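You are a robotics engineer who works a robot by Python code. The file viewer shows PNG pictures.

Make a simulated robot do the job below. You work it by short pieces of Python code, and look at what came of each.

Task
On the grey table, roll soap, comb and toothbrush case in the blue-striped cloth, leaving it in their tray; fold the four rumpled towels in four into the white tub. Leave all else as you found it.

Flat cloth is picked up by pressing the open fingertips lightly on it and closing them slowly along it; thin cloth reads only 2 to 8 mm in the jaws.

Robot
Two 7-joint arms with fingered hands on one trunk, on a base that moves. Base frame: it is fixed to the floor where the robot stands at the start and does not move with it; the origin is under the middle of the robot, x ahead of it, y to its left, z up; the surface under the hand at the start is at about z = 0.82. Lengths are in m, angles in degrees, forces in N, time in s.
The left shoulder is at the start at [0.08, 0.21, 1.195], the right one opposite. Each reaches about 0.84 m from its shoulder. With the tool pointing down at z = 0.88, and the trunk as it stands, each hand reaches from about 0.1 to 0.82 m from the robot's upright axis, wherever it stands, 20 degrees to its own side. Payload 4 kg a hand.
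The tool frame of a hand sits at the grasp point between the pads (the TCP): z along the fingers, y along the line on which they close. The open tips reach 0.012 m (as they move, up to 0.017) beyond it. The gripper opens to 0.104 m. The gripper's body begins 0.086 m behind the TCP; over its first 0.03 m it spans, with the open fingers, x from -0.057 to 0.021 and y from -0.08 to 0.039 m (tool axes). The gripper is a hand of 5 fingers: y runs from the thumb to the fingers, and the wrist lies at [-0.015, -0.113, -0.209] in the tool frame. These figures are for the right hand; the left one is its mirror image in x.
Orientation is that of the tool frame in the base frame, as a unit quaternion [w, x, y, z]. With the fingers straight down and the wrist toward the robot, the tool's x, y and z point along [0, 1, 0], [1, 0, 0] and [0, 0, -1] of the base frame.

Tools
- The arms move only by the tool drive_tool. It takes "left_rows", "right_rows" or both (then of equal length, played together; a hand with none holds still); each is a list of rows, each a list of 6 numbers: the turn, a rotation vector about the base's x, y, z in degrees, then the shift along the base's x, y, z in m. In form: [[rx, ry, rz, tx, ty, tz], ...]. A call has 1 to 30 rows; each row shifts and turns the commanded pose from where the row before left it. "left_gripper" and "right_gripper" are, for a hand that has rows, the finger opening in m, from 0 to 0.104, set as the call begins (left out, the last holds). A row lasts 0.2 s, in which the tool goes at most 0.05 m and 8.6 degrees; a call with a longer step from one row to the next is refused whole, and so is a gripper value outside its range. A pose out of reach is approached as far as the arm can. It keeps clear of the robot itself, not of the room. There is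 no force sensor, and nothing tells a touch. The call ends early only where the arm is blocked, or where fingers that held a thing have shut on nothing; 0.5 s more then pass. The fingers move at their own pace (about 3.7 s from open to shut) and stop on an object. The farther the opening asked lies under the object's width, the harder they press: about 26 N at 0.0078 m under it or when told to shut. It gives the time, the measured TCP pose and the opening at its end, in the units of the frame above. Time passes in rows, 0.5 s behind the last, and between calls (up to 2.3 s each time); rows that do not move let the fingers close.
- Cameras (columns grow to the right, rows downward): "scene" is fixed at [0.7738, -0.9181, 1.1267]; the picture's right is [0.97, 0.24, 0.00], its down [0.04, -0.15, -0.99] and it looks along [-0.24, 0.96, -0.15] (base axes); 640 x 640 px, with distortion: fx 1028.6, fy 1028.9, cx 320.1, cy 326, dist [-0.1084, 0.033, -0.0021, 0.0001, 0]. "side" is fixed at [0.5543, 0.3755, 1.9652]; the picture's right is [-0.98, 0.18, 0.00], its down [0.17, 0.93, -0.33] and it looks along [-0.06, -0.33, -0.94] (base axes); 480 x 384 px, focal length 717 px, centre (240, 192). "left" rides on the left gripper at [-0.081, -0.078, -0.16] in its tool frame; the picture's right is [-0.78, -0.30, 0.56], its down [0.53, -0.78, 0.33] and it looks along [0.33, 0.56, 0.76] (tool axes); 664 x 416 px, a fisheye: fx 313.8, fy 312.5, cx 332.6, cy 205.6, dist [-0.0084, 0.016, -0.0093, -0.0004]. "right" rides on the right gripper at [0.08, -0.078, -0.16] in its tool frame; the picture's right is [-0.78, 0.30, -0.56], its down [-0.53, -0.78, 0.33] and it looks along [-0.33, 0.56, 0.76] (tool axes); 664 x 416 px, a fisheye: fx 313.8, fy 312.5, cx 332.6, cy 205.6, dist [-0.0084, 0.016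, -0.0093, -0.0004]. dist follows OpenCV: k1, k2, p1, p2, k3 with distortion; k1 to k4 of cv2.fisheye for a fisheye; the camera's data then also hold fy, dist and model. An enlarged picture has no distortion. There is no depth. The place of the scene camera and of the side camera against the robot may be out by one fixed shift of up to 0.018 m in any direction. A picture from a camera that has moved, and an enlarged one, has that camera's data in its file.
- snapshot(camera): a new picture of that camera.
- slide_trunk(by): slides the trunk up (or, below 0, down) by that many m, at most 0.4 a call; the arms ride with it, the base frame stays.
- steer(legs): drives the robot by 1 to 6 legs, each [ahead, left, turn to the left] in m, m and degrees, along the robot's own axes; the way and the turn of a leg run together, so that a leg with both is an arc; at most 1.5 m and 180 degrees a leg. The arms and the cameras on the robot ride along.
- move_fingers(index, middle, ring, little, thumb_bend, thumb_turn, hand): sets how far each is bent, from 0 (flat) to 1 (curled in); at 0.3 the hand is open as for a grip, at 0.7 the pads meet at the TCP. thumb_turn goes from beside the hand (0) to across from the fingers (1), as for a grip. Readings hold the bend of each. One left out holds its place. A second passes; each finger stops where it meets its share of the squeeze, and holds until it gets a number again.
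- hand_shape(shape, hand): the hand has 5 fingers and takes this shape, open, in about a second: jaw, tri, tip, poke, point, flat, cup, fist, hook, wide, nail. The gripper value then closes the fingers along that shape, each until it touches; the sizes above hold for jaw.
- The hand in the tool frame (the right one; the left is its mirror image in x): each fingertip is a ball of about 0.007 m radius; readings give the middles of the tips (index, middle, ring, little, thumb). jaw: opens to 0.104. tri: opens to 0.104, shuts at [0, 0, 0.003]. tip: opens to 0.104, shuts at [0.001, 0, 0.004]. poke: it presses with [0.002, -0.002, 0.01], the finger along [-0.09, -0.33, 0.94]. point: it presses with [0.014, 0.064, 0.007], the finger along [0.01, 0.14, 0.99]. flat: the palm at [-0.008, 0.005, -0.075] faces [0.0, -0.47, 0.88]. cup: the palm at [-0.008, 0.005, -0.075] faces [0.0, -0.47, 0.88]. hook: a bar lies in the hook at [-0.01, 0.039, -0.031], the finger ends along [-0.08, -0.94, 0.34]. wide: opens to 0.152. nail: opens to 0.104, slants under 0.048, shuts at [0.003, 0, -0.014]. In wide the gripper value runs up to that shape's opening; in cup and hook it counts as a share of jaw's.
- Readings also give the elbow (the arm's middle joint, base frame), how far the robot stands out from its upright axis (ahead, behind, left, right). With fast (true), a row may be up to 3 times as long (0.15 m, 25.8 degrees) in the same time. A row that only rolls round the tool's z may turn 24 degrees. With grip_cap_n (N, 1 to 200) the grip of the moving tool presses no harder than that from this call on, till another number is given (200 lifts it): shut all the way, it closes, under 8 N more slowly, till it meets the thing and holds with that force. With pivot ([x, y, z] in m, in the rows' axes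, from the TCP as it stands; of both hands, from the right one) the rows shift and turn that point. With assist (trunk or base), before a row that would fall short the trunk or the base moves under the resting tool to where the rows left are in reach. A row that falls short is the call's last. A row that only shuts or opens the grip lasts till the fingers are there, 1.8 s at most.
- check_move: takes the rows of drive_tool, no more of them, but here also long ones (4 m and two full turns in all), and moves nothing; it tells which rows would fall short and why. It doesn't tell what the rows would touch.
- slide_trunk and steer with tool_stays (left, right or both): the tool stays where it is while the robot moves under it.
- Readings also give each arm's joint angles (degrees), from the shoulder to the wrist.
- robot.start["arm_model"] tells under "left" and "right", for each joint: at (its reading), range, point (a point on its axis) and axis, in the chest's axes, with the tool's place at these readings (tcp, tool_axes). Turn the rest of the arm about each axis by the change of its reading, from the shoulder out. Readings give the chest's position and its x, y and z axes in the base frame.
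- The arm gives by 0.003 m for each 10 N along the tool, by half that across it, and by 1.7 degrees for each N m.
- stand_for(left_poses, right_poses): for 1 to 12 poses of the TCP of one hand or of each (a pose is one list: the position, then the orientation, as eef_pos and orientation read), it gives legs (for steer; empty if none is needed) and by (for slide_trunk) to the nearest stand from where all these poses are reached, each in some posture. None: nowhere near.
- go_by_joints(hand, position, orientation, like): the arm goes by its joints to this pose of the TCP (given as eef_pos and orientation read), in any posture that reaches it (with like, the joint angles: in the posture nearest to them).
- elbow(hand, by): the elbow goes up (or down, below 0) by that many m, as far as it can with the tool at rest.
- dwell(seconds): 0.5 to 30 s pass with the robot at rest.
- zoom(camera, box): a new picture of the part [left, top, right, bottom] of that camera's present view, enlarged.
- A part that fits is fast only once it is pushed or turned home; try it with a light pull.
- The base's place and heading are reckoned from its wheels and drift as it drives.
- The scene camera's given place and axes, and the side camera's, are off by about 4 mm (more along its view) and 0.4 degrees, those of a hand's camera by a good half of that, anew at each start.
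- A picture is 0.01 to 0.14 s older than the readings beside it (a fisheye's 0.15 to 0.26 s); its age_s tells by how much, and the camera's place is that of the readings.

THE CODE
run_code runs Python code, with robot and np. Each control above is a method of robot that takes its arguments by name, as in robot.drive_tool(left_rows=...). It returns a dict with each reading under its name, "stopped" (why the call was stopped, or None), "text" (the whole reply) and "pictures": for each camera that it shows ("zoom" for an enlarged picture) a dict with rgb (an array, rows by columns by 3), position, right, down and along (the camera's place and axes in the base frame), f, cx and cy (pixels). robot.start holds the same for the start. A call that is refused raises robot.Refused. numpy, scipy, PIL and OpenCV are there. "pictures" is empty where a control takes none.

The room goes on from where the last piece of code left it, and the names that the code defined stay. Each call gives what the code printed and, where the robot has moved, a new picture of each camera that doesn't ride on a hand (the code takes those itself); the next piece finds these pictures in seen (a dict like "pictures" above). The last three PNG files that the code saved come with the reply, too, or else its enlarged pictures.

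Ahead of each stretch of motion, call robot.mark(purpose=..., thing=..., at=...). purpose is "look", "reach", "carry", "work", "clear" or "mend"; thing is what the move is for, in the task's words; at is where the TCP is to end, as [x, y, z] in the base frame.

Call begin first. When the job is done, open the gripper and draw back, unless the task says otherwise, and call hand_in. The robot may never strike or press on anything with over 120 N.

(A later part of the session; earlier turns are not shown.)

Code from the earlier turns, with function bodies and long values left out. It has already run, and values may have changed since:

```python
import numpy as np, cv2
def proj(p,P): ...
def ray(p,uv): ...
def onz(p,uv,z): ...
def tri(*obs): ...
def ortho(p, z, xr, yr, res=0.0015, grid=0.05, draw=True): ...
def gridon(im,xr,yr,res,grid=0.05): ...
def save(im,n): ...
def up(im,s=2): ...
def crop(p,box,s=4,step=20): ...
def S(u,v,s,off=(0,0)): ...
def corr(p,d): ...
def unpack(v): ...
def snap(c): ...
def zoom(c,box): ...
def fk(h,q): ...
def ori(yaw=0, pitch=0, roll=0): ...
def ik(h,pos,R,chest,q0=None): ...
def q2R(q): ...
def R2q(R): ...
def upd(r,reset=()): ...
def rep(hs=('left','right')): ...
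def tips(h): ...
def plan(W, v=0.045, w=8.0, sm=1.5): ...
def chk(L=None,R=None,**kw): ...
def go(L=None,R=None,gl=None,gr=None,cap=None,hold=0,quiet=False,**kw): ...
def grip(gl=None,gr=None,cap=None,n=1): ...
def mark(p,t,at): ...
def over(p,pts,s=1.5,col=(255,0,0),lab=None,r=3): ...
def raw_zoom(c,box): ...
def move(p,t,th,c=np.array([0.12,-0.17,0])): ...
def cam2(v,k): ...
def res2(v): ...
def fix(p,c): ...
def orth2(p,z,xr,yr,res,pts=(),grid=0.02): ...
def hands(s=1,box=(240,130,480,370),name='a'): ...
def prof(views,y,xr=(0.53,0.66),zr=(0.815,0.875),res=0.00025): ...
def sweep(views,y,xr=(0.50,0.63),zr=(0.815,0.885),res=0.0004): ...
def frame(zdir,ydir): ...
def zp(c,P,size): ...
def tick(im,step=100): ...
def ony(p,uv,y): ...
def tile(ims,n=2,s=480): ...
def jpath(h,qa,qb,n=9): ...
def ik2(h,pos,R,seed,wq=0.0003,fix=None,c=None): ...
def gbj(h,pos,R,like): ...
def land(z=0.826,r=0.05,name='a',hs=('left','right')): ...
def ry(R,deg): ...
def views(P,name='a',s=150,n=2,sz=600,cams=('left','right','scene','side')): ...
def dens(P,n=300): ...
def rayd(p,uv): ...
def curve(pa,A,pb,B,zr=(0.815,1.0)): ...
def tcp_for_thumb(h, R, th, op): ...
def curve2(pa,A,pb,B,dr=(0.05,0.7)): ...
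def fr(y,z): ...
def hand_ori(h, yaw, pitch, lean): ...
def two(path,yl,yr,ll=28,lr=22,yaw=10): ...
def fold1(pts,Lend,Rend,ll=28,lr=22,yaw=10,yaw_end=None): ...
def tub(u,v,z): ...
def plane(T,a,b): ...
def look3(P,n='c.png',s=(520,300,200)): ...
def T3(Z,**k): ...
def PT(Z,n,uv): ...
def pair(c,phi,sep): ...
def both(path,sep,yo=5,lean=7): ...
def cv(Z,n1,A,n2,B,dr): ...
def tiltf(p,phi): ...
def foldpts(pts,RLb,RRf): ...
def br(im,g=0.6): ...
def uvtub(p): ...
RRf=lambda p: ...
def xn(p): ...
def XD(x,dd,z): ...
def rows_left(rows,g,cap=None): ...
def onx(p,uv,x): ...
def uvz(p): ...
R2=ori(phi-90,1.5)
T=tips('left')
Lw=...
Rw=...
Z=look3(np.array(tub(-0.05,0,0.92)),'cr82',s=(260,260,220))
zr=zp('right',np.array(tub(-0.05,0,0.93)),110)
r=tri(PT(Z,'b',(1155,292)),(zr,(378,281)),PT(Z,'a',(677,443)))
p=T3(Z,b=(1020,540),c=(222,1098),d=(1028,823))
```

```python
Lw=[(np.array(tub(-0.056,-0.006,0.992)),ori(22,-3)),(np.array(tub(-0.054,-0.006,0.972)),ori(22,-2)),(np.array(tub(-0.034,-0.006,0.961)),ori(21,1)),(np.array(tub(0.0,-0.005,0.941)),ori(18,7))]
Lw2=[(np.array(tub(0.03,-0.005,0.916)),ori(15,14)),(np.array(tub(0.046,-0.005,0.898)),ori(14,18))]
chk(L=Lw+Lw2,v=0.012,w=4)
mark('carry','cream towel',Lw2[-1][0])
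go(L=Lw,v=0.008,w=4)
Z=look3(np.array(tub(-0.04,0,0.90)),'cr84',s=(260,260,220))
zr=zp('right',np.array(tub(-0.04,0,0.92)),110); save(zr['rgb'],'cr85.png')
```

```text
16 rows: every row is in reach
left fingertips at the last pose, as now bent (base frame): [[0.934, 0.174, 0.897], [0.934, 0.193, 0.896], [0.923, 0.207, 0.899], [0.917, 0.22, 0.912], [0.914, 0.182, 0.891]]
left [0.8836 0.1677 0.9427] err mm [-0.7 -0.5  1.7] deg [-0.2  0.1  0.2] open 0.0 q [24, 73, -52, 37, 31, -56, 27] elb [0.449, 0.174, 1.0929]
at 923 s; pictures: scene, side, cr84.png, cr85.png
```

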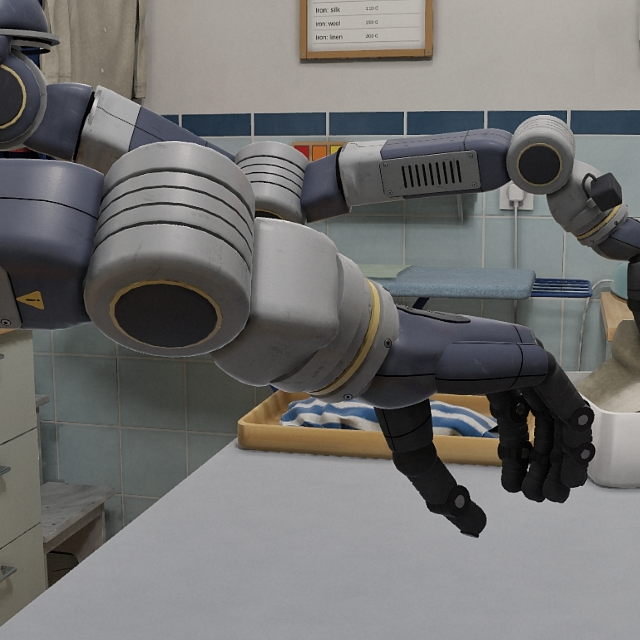

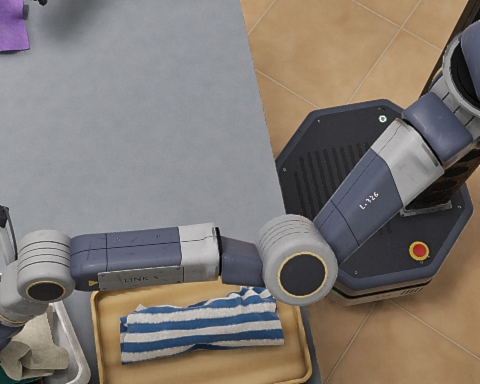

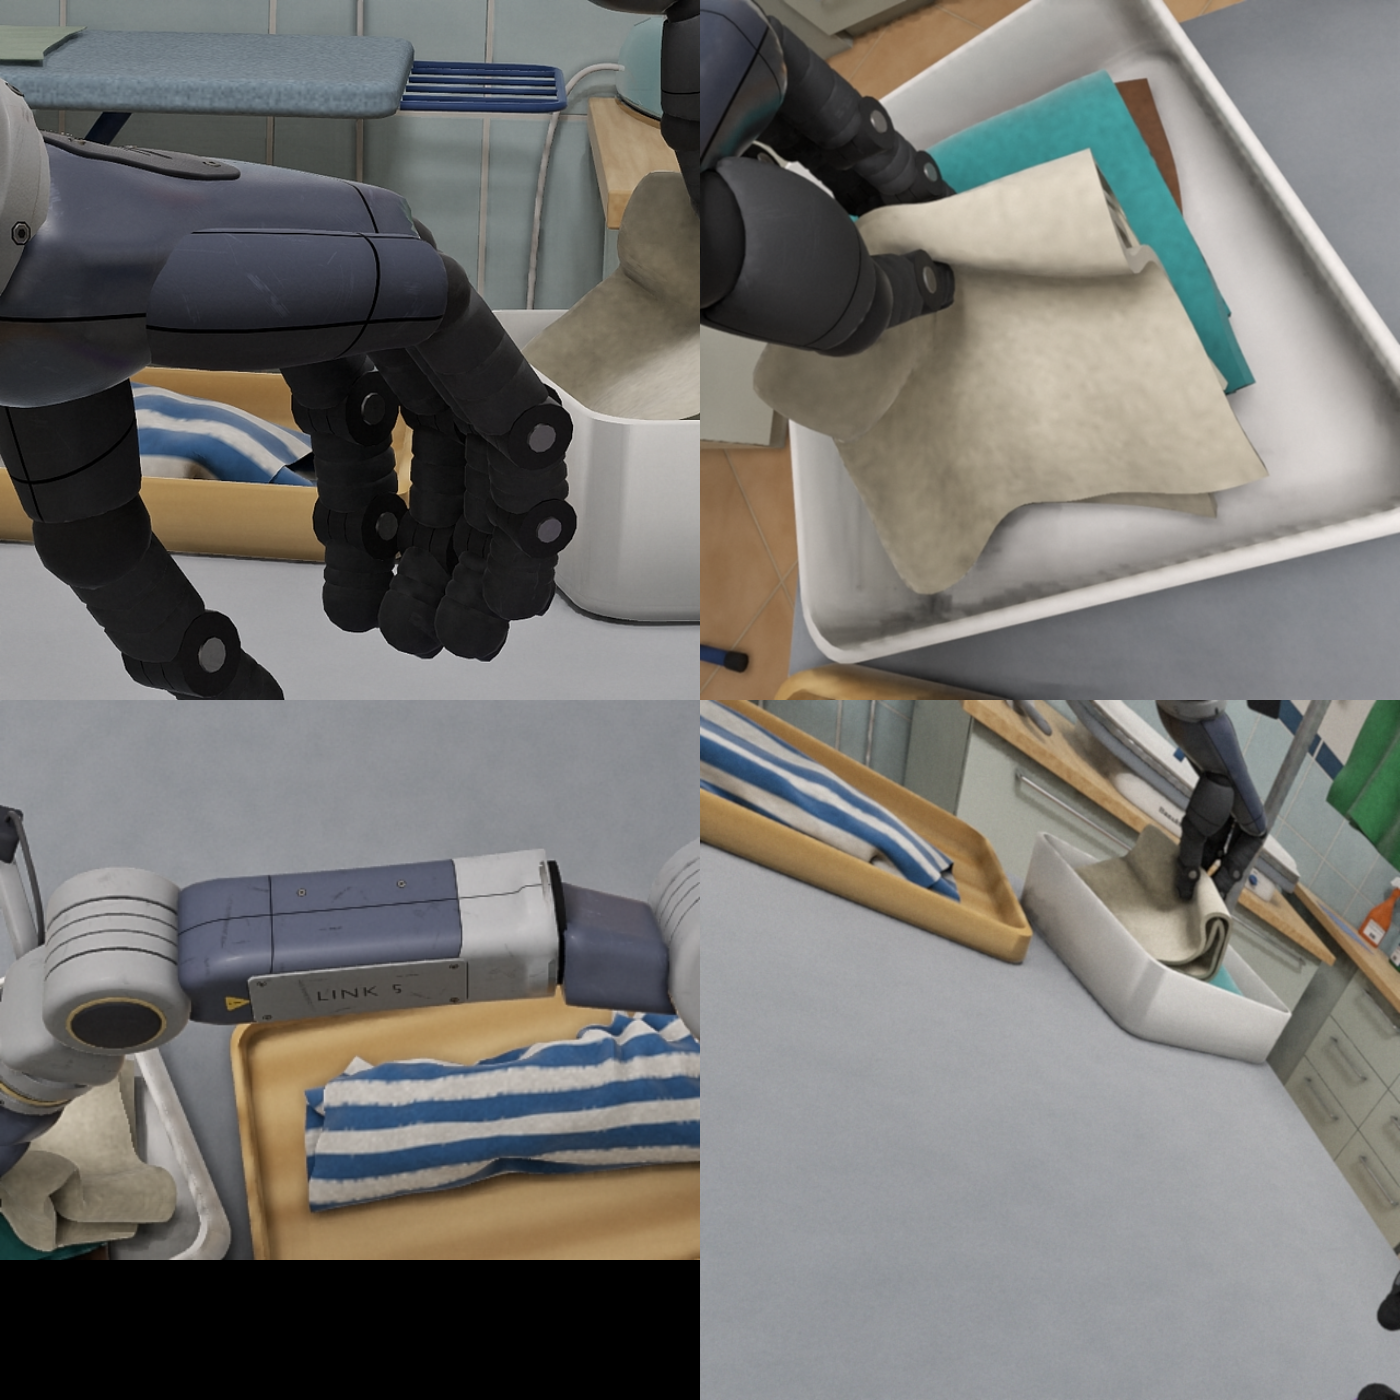

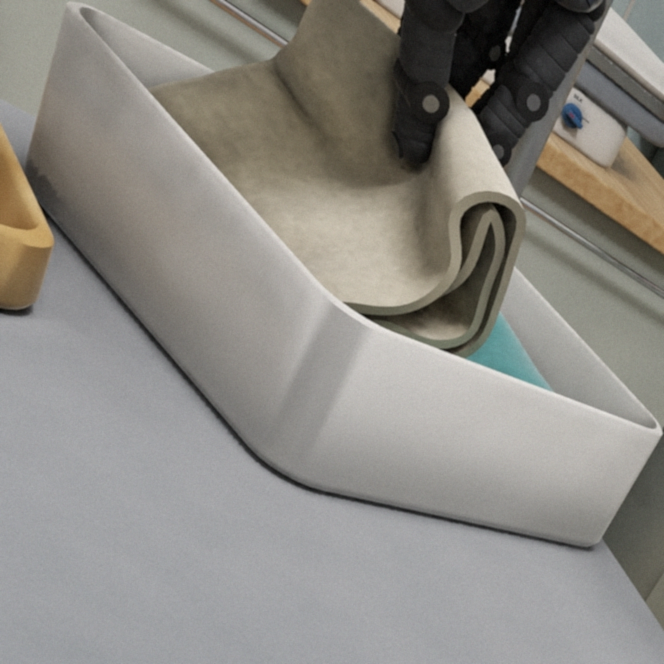

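```python
Lw2=[(np.array(tub(0.029,-0.005,0.939)),ori(16,13)),(np.array(tub(0.047,-0.005,0.917)),ori(15,18)),(np.array(tub(0.052,-0.005,0.899)),ori(14,20))]
chk(L=Lw2,v=0.012,w=4)
mark('carry','cream towel',Lw2[-1][0])
go(L=Lw2,v=0.008,w=4)
Z=look3(np.array(tub(-0.0,0,0.89)),'cr86',s=(260,280,220))
zr=zp('right',np.array(tub(-0.0,0,0.91)),110); save(zr['rgb'],'cr87.png')
```

```text
8 rows: every row is in reach
left fingertips at the last pose, as now bent (base frame): [[0.941, 0.176, 0.898], [0.939, 0.194, 0.898], [0.928, 0.209, 0.9], [0.921, 0.222, 0.913], [0.92, 0.183, 0.892]]
left [0.9337 0.1815 0.9017] err mm [-0.8 -0.1  2.7] deg [-0.2  0.5  0.1] open 0.0 q [20, 70, -51, 21, 29, -29, 23] elb [0.455, 0.151, 1.081]
at 926 s; pictures: scene, side, cr86.png, cr87.png
```

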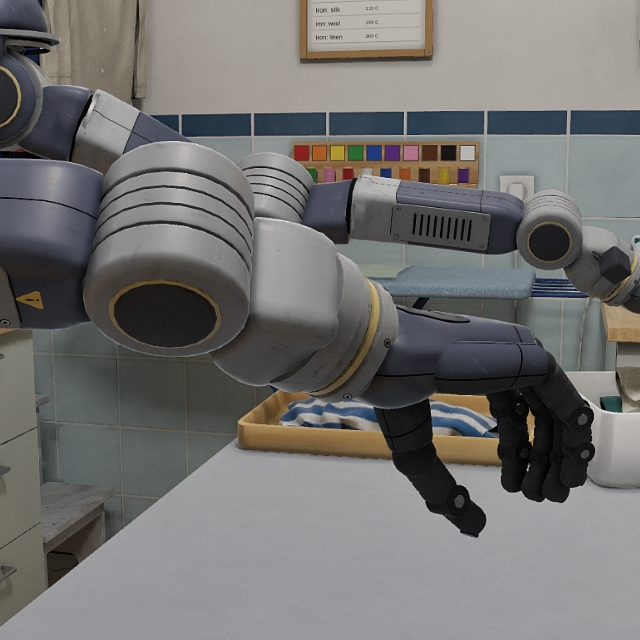

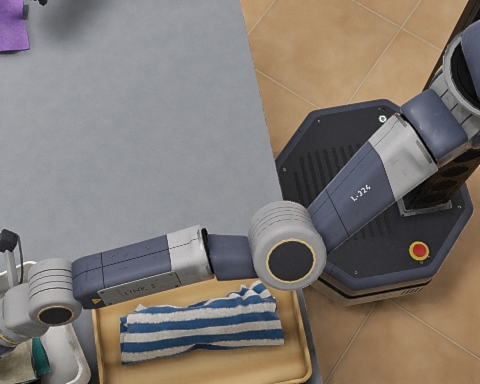

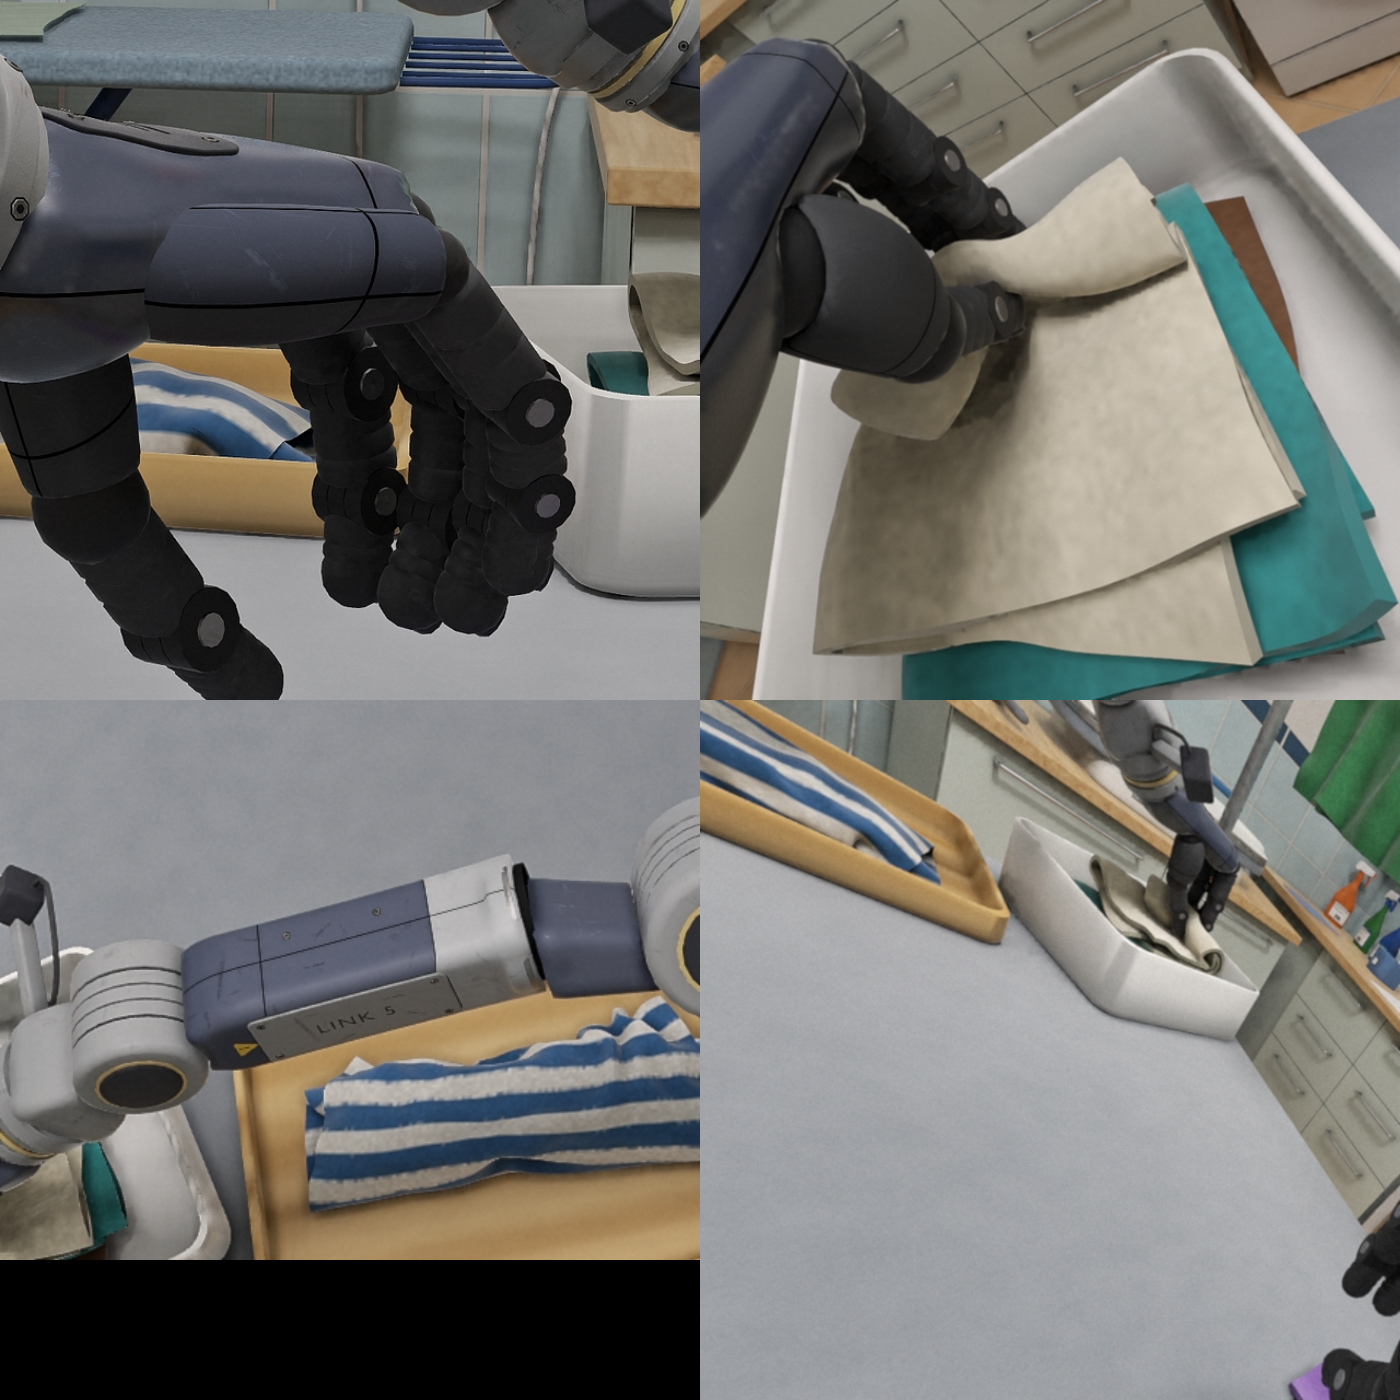

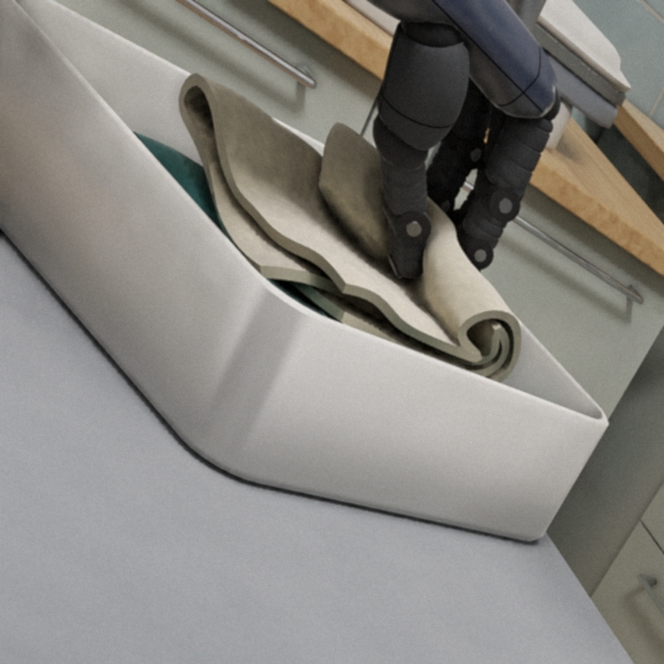

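```python
for nm,uv,z in [('L1',(1297,505),0.888),('L2',(1255,663),0.882),('L4',(1305,497),0.875),('left',(815,655),0.90)]:
    print(nm,uvz(onz(*PT(Z,'b',uv),z)))
mark('clear','cream towel',tub(0.015,-0.005,0.975))
grip(gl=0.036,n=2)
print([uvz(t) for t in tips('left')])
go(L=[(np.array(tub(0.052,-0.005,0.915)),ori(14,20)),(np.array(tub(0.046,-0.005,0.945)),ori(14,18)),(np.array(tub(0.01,-0.008,0.98)),ori(12,12))],v=0.012)
Z=look3(np.array(tub(0.01,0,0.89)),'cr88',s=(260,260,220))
zr=zp('right',np.array(tub(-0.0,0,0.91)),110); save(zr['rgb'],'cr89.png')
```

```text
L1 (-0.036, -0.055, 0.888)
L2 (-0.055, -0.035, 0.882)
L4 (-0.031, -0.055, 0.875)
left (-0.034, 0.066, 0.9)
left [0.9335 0.1818 0.9013] err mm [-1.   0.2  2.3] deg [-0.3  0.4  0.2] open 0.033 q [20, 70, -51, 21, 29, -29, 23] elb [0.455, 0.151, 1.08]
[(0.073, -0.011, 0.906), (0.074, 0.006, 0.906), (0.071, 0.023, 0.908), (0.07, 0.038, 0.92), (0.035, -0.006, 0.894)]
left [0.8938 0.1679 0.9823] err mm [-0.9  0.   2.3] deg [-0.1  0.2 -0. ] open 0.0344 q [27, 74, -52, 40, 35, -53, 20] elb [0.445, 0.187, 1.1]
at 930 s; pictures: scene, side, cr88.png, cr89.png
```

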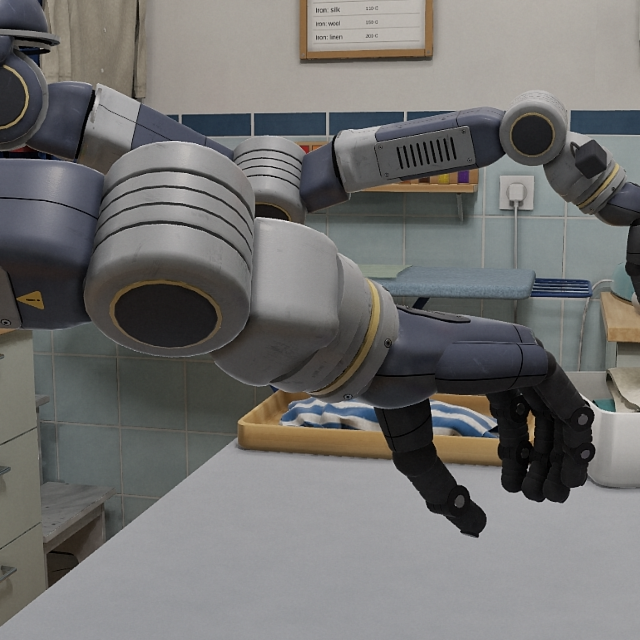

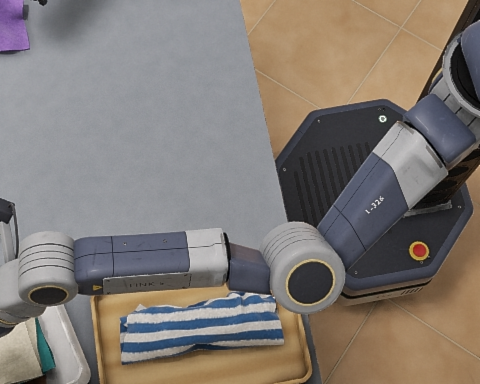

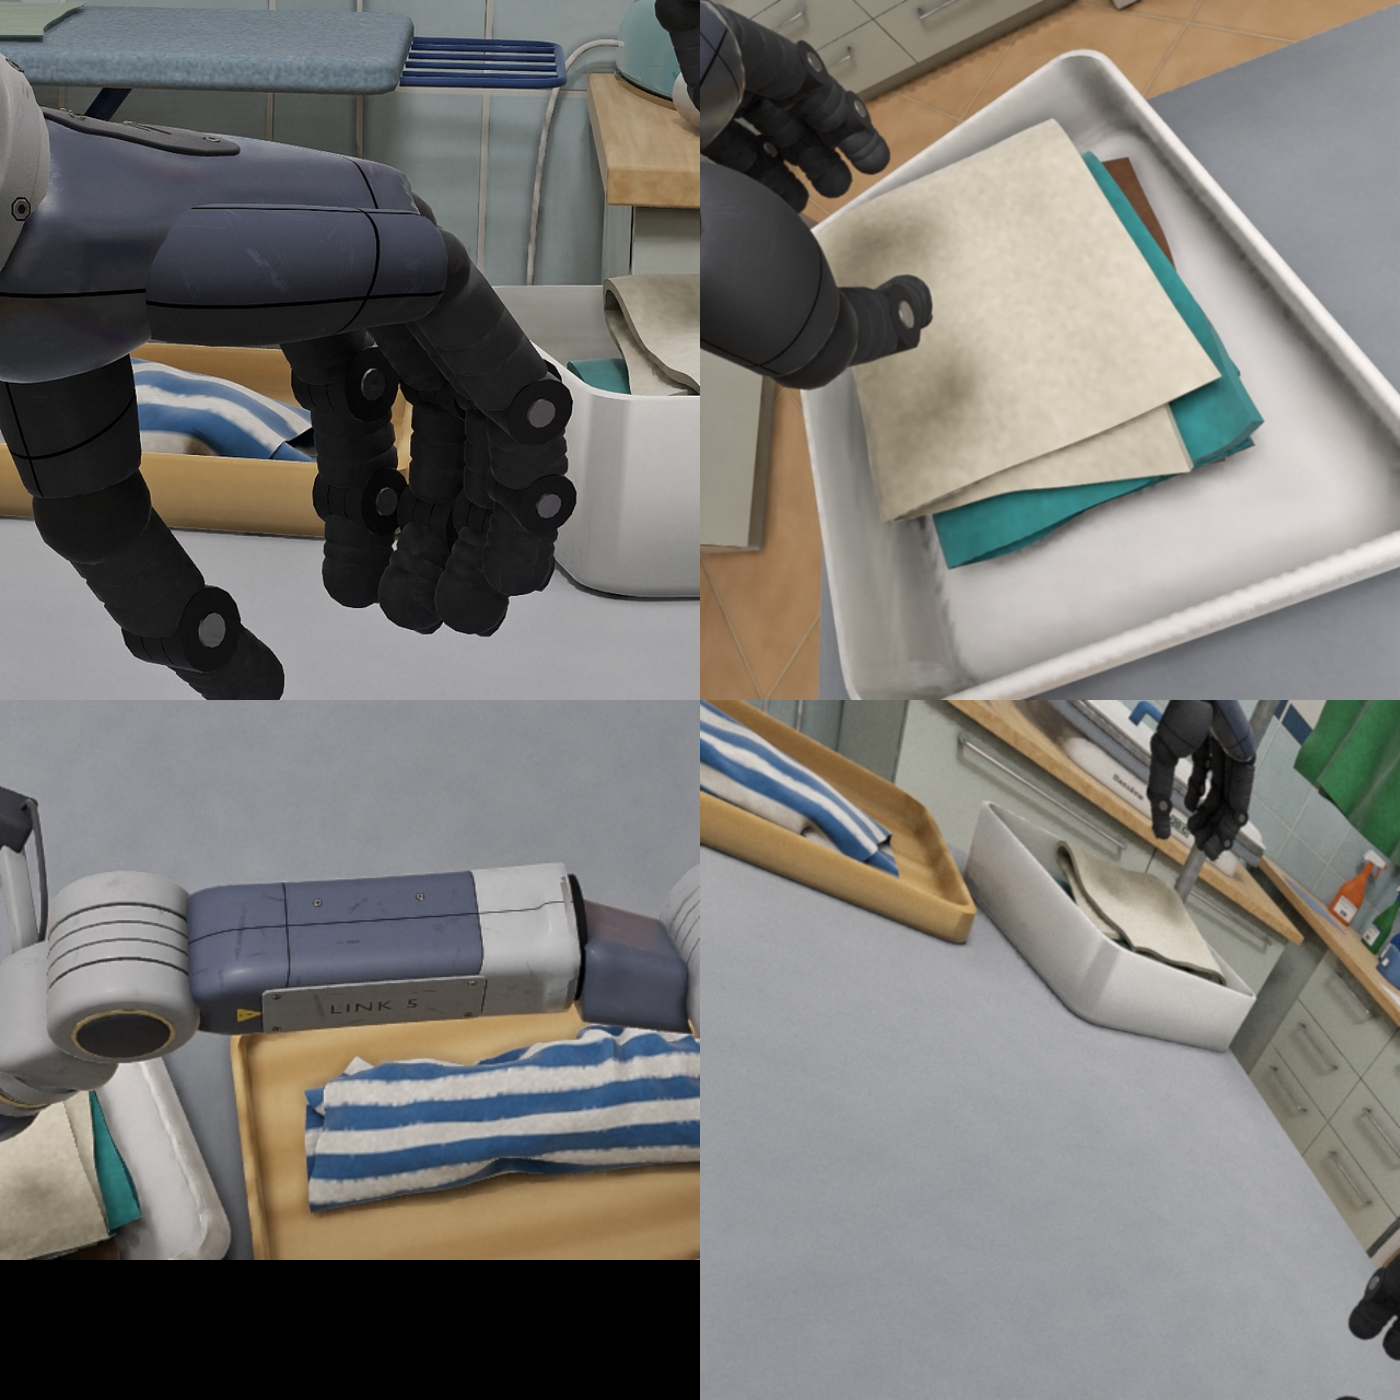

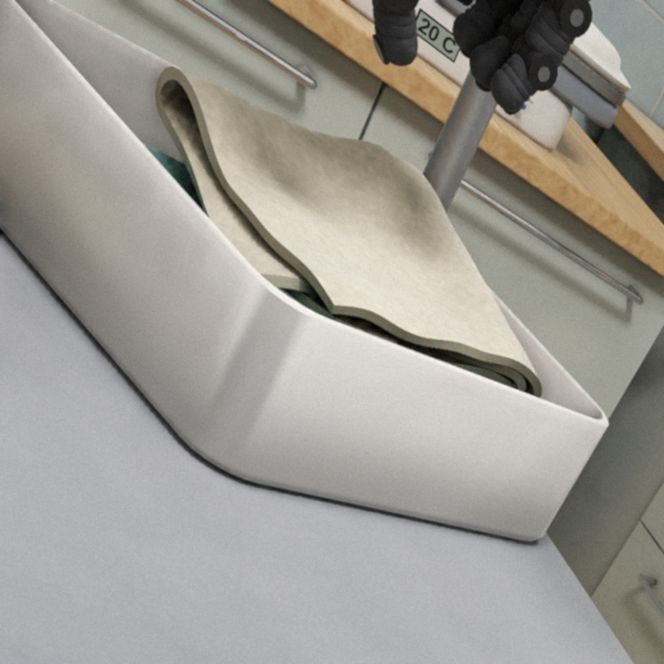

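```python
rep()
```

```text
left [0.8938 0.1679 0.9823] err mm [-0.9  0.   2.3] deg [-0.1  0.2 -0. ] open 0.0344 q [27, 74, -52, 40, 35, -53, 20] elb [0.445, 0.187, 1.1]
right [ 0.7452 -0.3796  0.9491] err mm [ 0.2  0.4 -0.9] deg [0.  0.1 0.2] open 0.0213 q [57, 72, -87, 74, 116, -38, -52] elb [0.334, -0.627, 1.098]
at 930 s; pictures: none, as the robot has not moved
```

```python
a=snap('scene'); c=snap('side'); l=snap('left'); r=snap('right')
save(tile([a['rgb'],l['rgb'],c['rgb'],r['rgb']],2,700),'o.png')
Z=look3((0.87,-0.46,0.835),'c.png',s=(600,300,160))
```

```text
at 930 s; pictures: o.png, c.png
```

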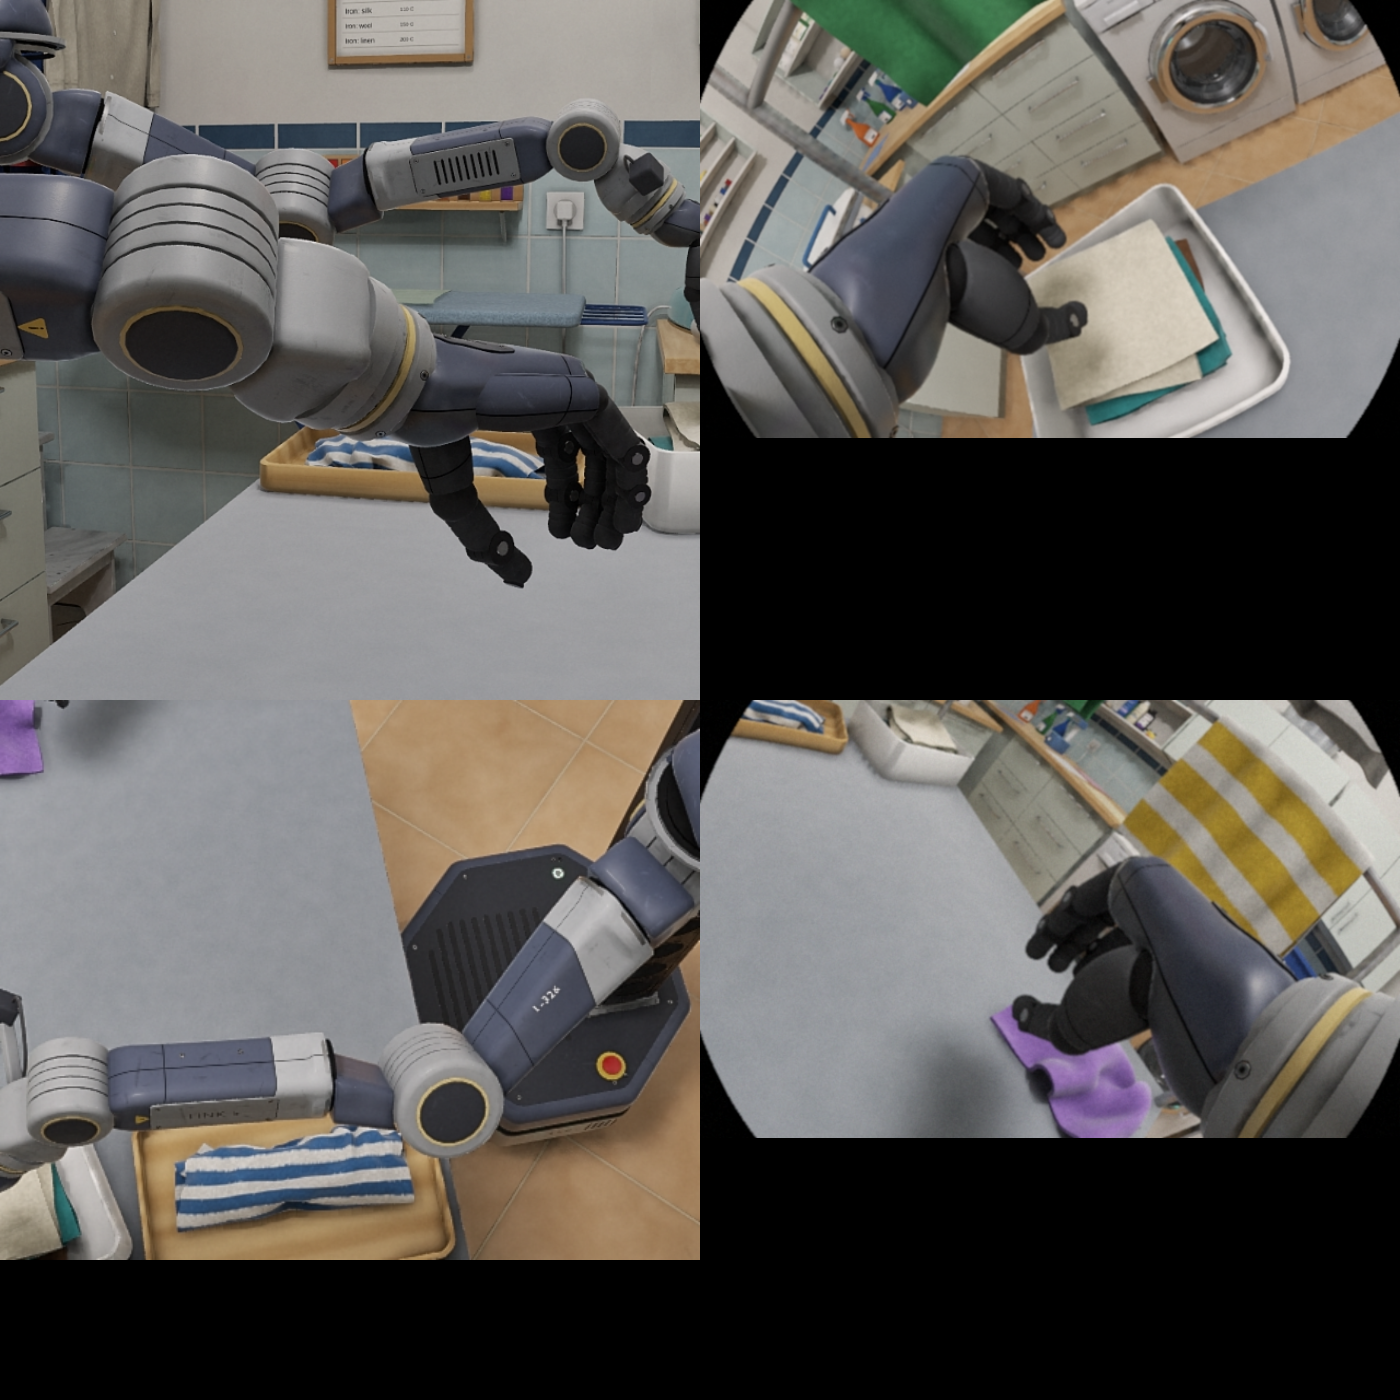

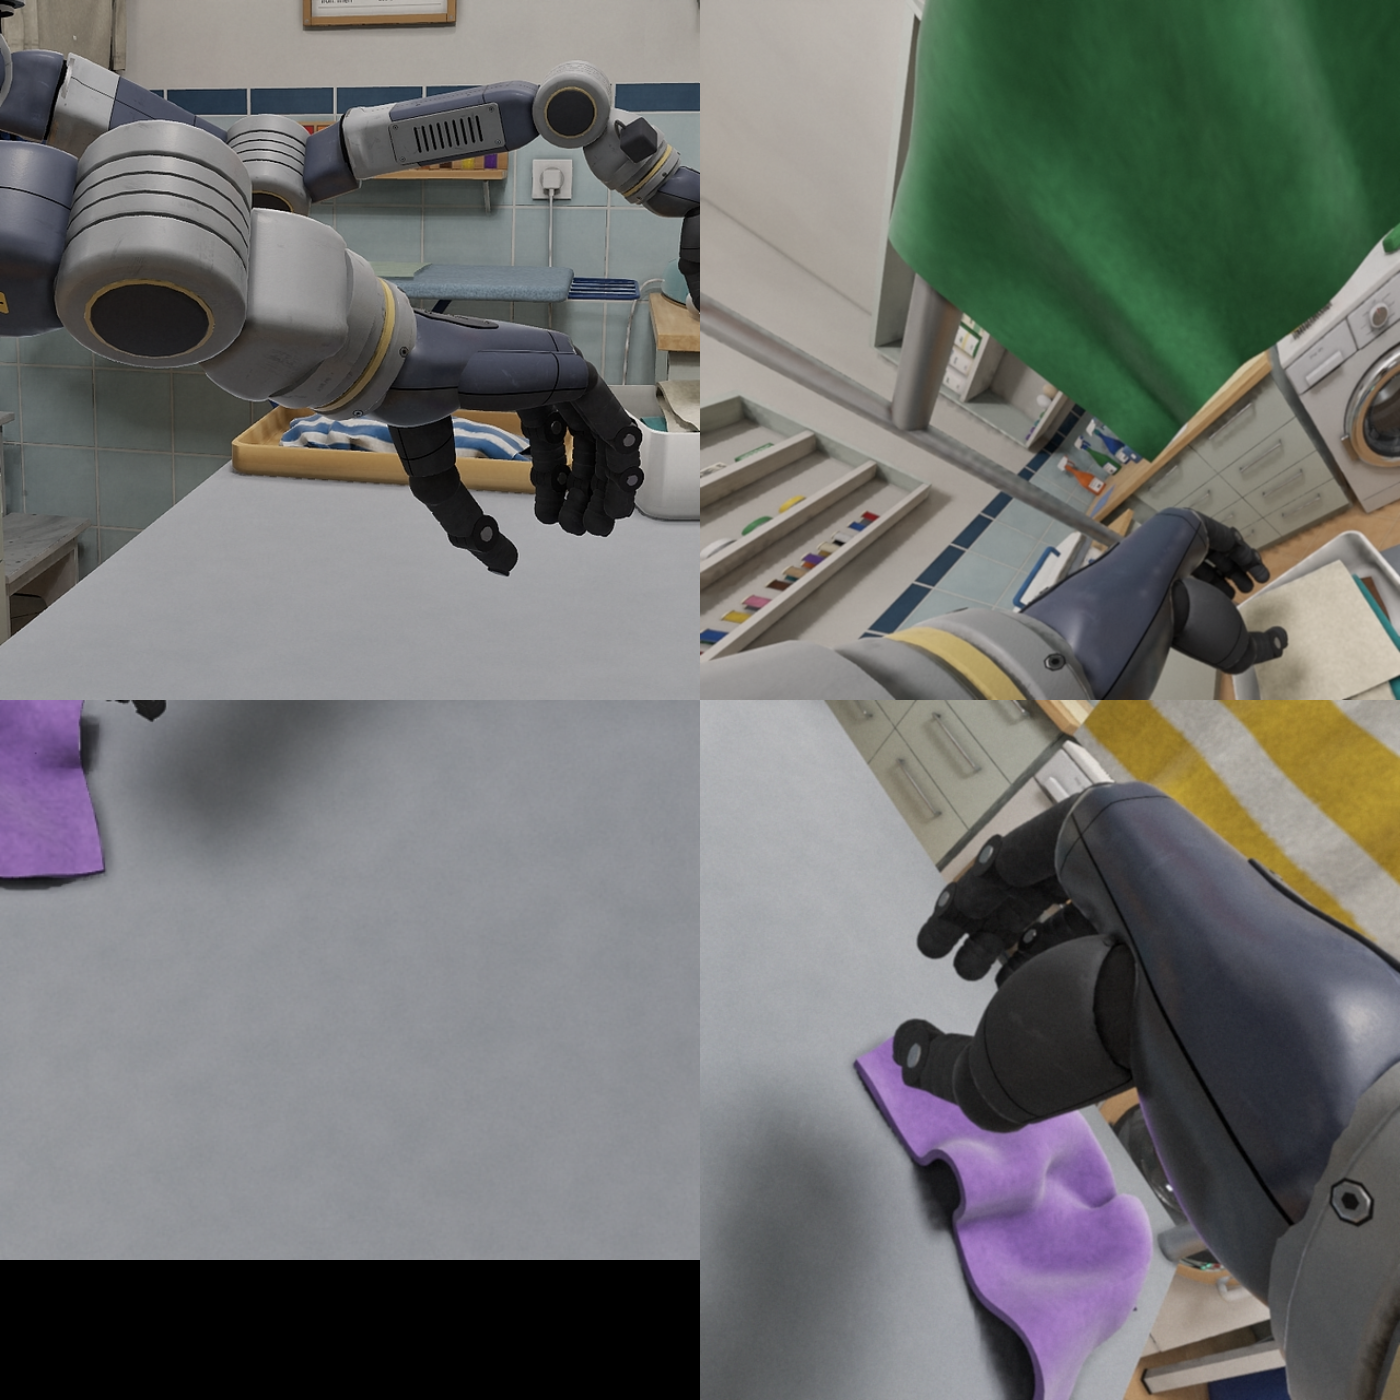

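```python
P=T3(Z,c=(104,871),d=(856,1062))
print(onz(*PT(Z,'c',(104,871)),0.826), onz(*PT(Z,'d',(856,1062)),0.826))
for uv in [(925,1160),(960,1215),(1000,1320),(1035,1390),(1080,1115),(1150,1240),(1090,1350)]:
    print(uv,onz(*PT(Z,'d',uv),0.826).round(3), onz(*PT(Z,'d',uv),0.845).round(3))
zz=zoom('right',[260,270,440,416]); save(zz['rgb'],'z.png')
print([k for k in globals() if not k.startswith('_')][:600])
```

```text
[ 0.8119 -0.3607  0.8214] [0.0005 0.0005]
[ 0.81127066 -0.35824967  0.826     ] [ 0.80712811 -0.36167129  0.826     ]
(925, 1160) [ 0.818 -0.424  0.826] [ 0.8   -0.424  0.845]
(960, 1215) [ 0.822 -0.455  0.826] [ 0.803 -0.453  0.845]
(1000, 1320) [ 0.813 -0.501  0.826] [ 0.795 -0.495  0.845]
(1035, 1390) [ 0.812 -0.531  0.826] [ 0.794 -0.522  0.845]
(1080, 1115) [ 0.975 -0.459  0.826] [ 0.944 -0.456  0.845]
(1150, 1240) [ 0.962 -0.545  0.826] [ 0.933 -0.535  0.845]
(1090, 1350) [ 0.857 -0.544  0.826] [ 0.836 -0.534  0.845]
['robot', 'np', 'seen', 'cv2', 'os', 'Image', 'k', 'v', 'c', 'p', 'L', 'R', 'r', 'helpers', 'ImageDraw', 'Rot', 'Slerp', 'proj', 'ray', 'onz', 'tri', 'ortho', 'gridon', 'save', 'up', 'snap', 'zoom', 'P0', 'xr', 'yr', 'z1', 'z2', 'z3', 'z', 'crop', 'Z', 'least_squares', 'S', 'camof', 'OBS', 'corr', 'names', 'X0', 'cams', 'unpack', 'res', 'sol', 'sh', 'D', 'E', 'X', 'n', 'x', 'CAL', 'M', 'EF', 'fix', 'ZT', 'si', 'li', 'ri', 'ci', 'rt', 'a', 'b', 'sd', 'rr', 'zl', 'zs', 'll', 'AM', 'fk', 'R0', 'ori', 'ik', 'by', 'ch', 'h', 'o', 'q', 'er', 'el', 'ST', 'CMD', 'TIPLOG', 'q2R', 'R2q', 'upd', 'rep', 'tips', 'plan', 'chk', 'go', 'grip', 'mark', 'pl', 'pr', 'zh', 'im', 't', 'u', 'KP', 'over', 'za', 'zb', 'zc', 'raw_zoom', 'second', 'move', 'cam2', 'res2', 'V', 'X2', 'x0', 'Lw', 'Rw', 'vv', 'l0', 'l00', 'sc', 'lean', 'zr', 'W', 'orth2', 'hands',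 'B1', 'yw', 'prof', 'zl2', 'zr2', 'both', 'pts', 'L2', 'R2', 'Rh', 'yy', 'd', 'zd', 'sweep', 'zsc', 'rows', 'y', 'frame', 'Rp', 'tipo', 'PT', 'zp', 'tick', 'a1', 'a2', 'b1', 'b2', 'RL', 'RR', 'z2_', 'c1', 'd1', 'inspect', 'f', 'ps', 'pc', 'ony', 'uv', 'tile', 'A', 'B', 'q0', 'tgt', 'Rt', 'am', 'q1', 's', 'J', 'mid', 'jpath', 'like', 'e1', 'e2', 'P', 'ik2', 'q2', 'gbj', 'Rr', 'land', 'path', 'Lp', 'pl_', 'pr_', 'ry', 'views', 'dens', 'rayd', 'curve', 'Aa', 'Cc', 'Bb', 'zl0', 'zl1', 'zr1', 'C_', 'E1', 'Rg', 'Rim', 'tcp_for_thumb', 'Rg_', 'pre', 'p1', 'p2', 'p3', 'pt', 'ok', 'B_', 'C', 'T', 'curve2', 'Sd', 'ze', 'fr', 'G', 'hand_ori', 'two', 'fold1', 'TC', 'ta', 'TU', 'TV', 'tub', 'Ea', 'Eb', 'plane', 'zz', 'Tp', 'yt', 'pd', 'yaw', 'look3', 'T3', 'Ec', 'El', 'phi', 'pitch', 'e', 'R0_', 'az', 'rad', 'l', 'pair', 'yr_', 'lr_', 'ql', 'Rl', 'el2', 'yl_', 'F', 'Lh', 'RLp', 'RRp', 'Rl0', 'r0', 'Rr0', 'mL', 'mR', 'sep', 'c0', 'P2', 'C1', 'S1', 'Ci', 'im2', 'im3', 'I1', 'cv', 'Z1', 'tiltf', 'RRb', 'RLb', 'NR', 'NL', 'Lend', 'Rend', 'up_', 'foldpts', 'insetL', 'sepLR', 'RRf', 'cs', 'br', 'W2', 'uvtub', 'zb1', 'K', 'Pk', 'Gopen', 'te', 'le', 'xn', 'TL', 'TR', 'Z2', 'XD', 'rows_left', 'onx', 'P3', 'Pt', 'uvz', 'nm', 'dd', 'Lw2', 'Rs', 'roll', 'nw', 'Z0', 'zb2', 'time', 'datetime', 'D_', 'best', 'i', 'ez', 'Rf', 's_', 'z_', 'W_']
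at 930 s; pictures: z.png
```

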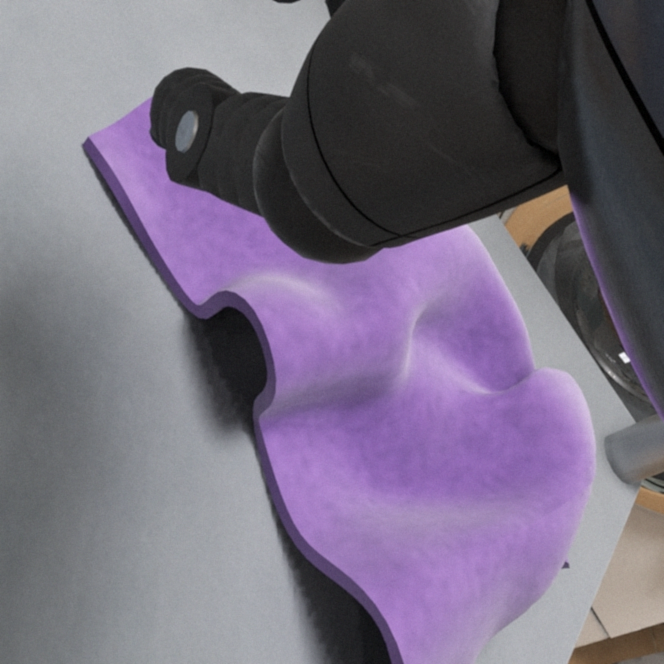

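```python
Lw=[((0.80,0.08,1.01),hand_ori('left',0,10,20)),((0.64,-0.09,0.985),hand_ori('left',10,5,68))]
Rw=[((0.745,-0.45,0.935),hand_ori('right',22,24,0)),((0.755,-0.525,0.895),hand_ori('right',2,22,0))]
chk(L=Lw,R=Rw)
```

```text
11 rows: every row is in reach
left fingertips at the last pose, as now bent (base frame): [[0.662, -0.101, 0.993], [0.664, -0.095, 0.977], [0.668, -0.086, 0.964], [0.674, -0.069, 0.954], [0.613, -0.089, 0.984]]
right fingertips at the last pose, as now bent (base frame): [[0.773, -0.518, 0.898], [0.773, -0.535, 0.898], [0.773, -0.552, 0.902], [0.771, -0.567, 0.914], [0.738, -0.525, 0.885]]
at 930 s; pictures: scene, side
```

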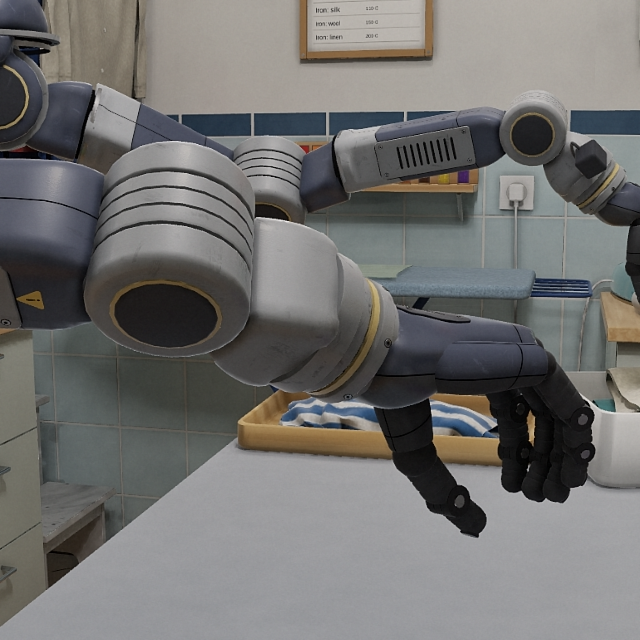

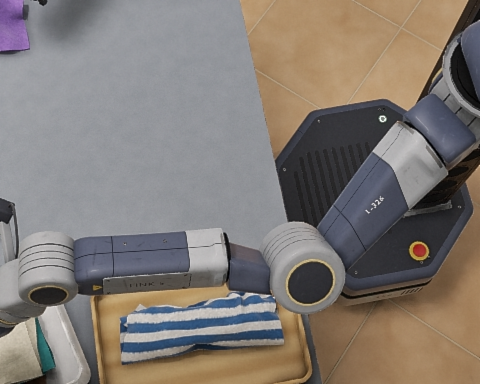

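```python
mark('reach','purple towel',(0.755,-0.525,0.895))
go(L=Lw,R=Rw,gr=0.045,gl=0.03)
Z=look3((0.83,-0.52,0.835),'c.png',s=(600,90,160))
zr=zp('right',(0.85,-0.48,0.83),330); save(zr['rgb'],'z.png')
```

```text
left [ 0.6387 -0.0908  0.9874] err mm [-1.3 -0.8  2.4] deg [ 0.   0.1 -0.3] open 0.0302 q [44, 28, -41, 90, 83, -68, 12] elb [0.28, 0.139, 0.921]
right [ 0.7548 -0.5247  0.894 ] err mm [-0.2  0.3 -1. ] deg [-0.1 -0.  -0. ] open 0.0426 q [67, 68, -95, 80, 42, -26, 32] elb [0.287, -0.642, 1.082]
at 933 s; pictures: scene, side, c.png, z.png
```

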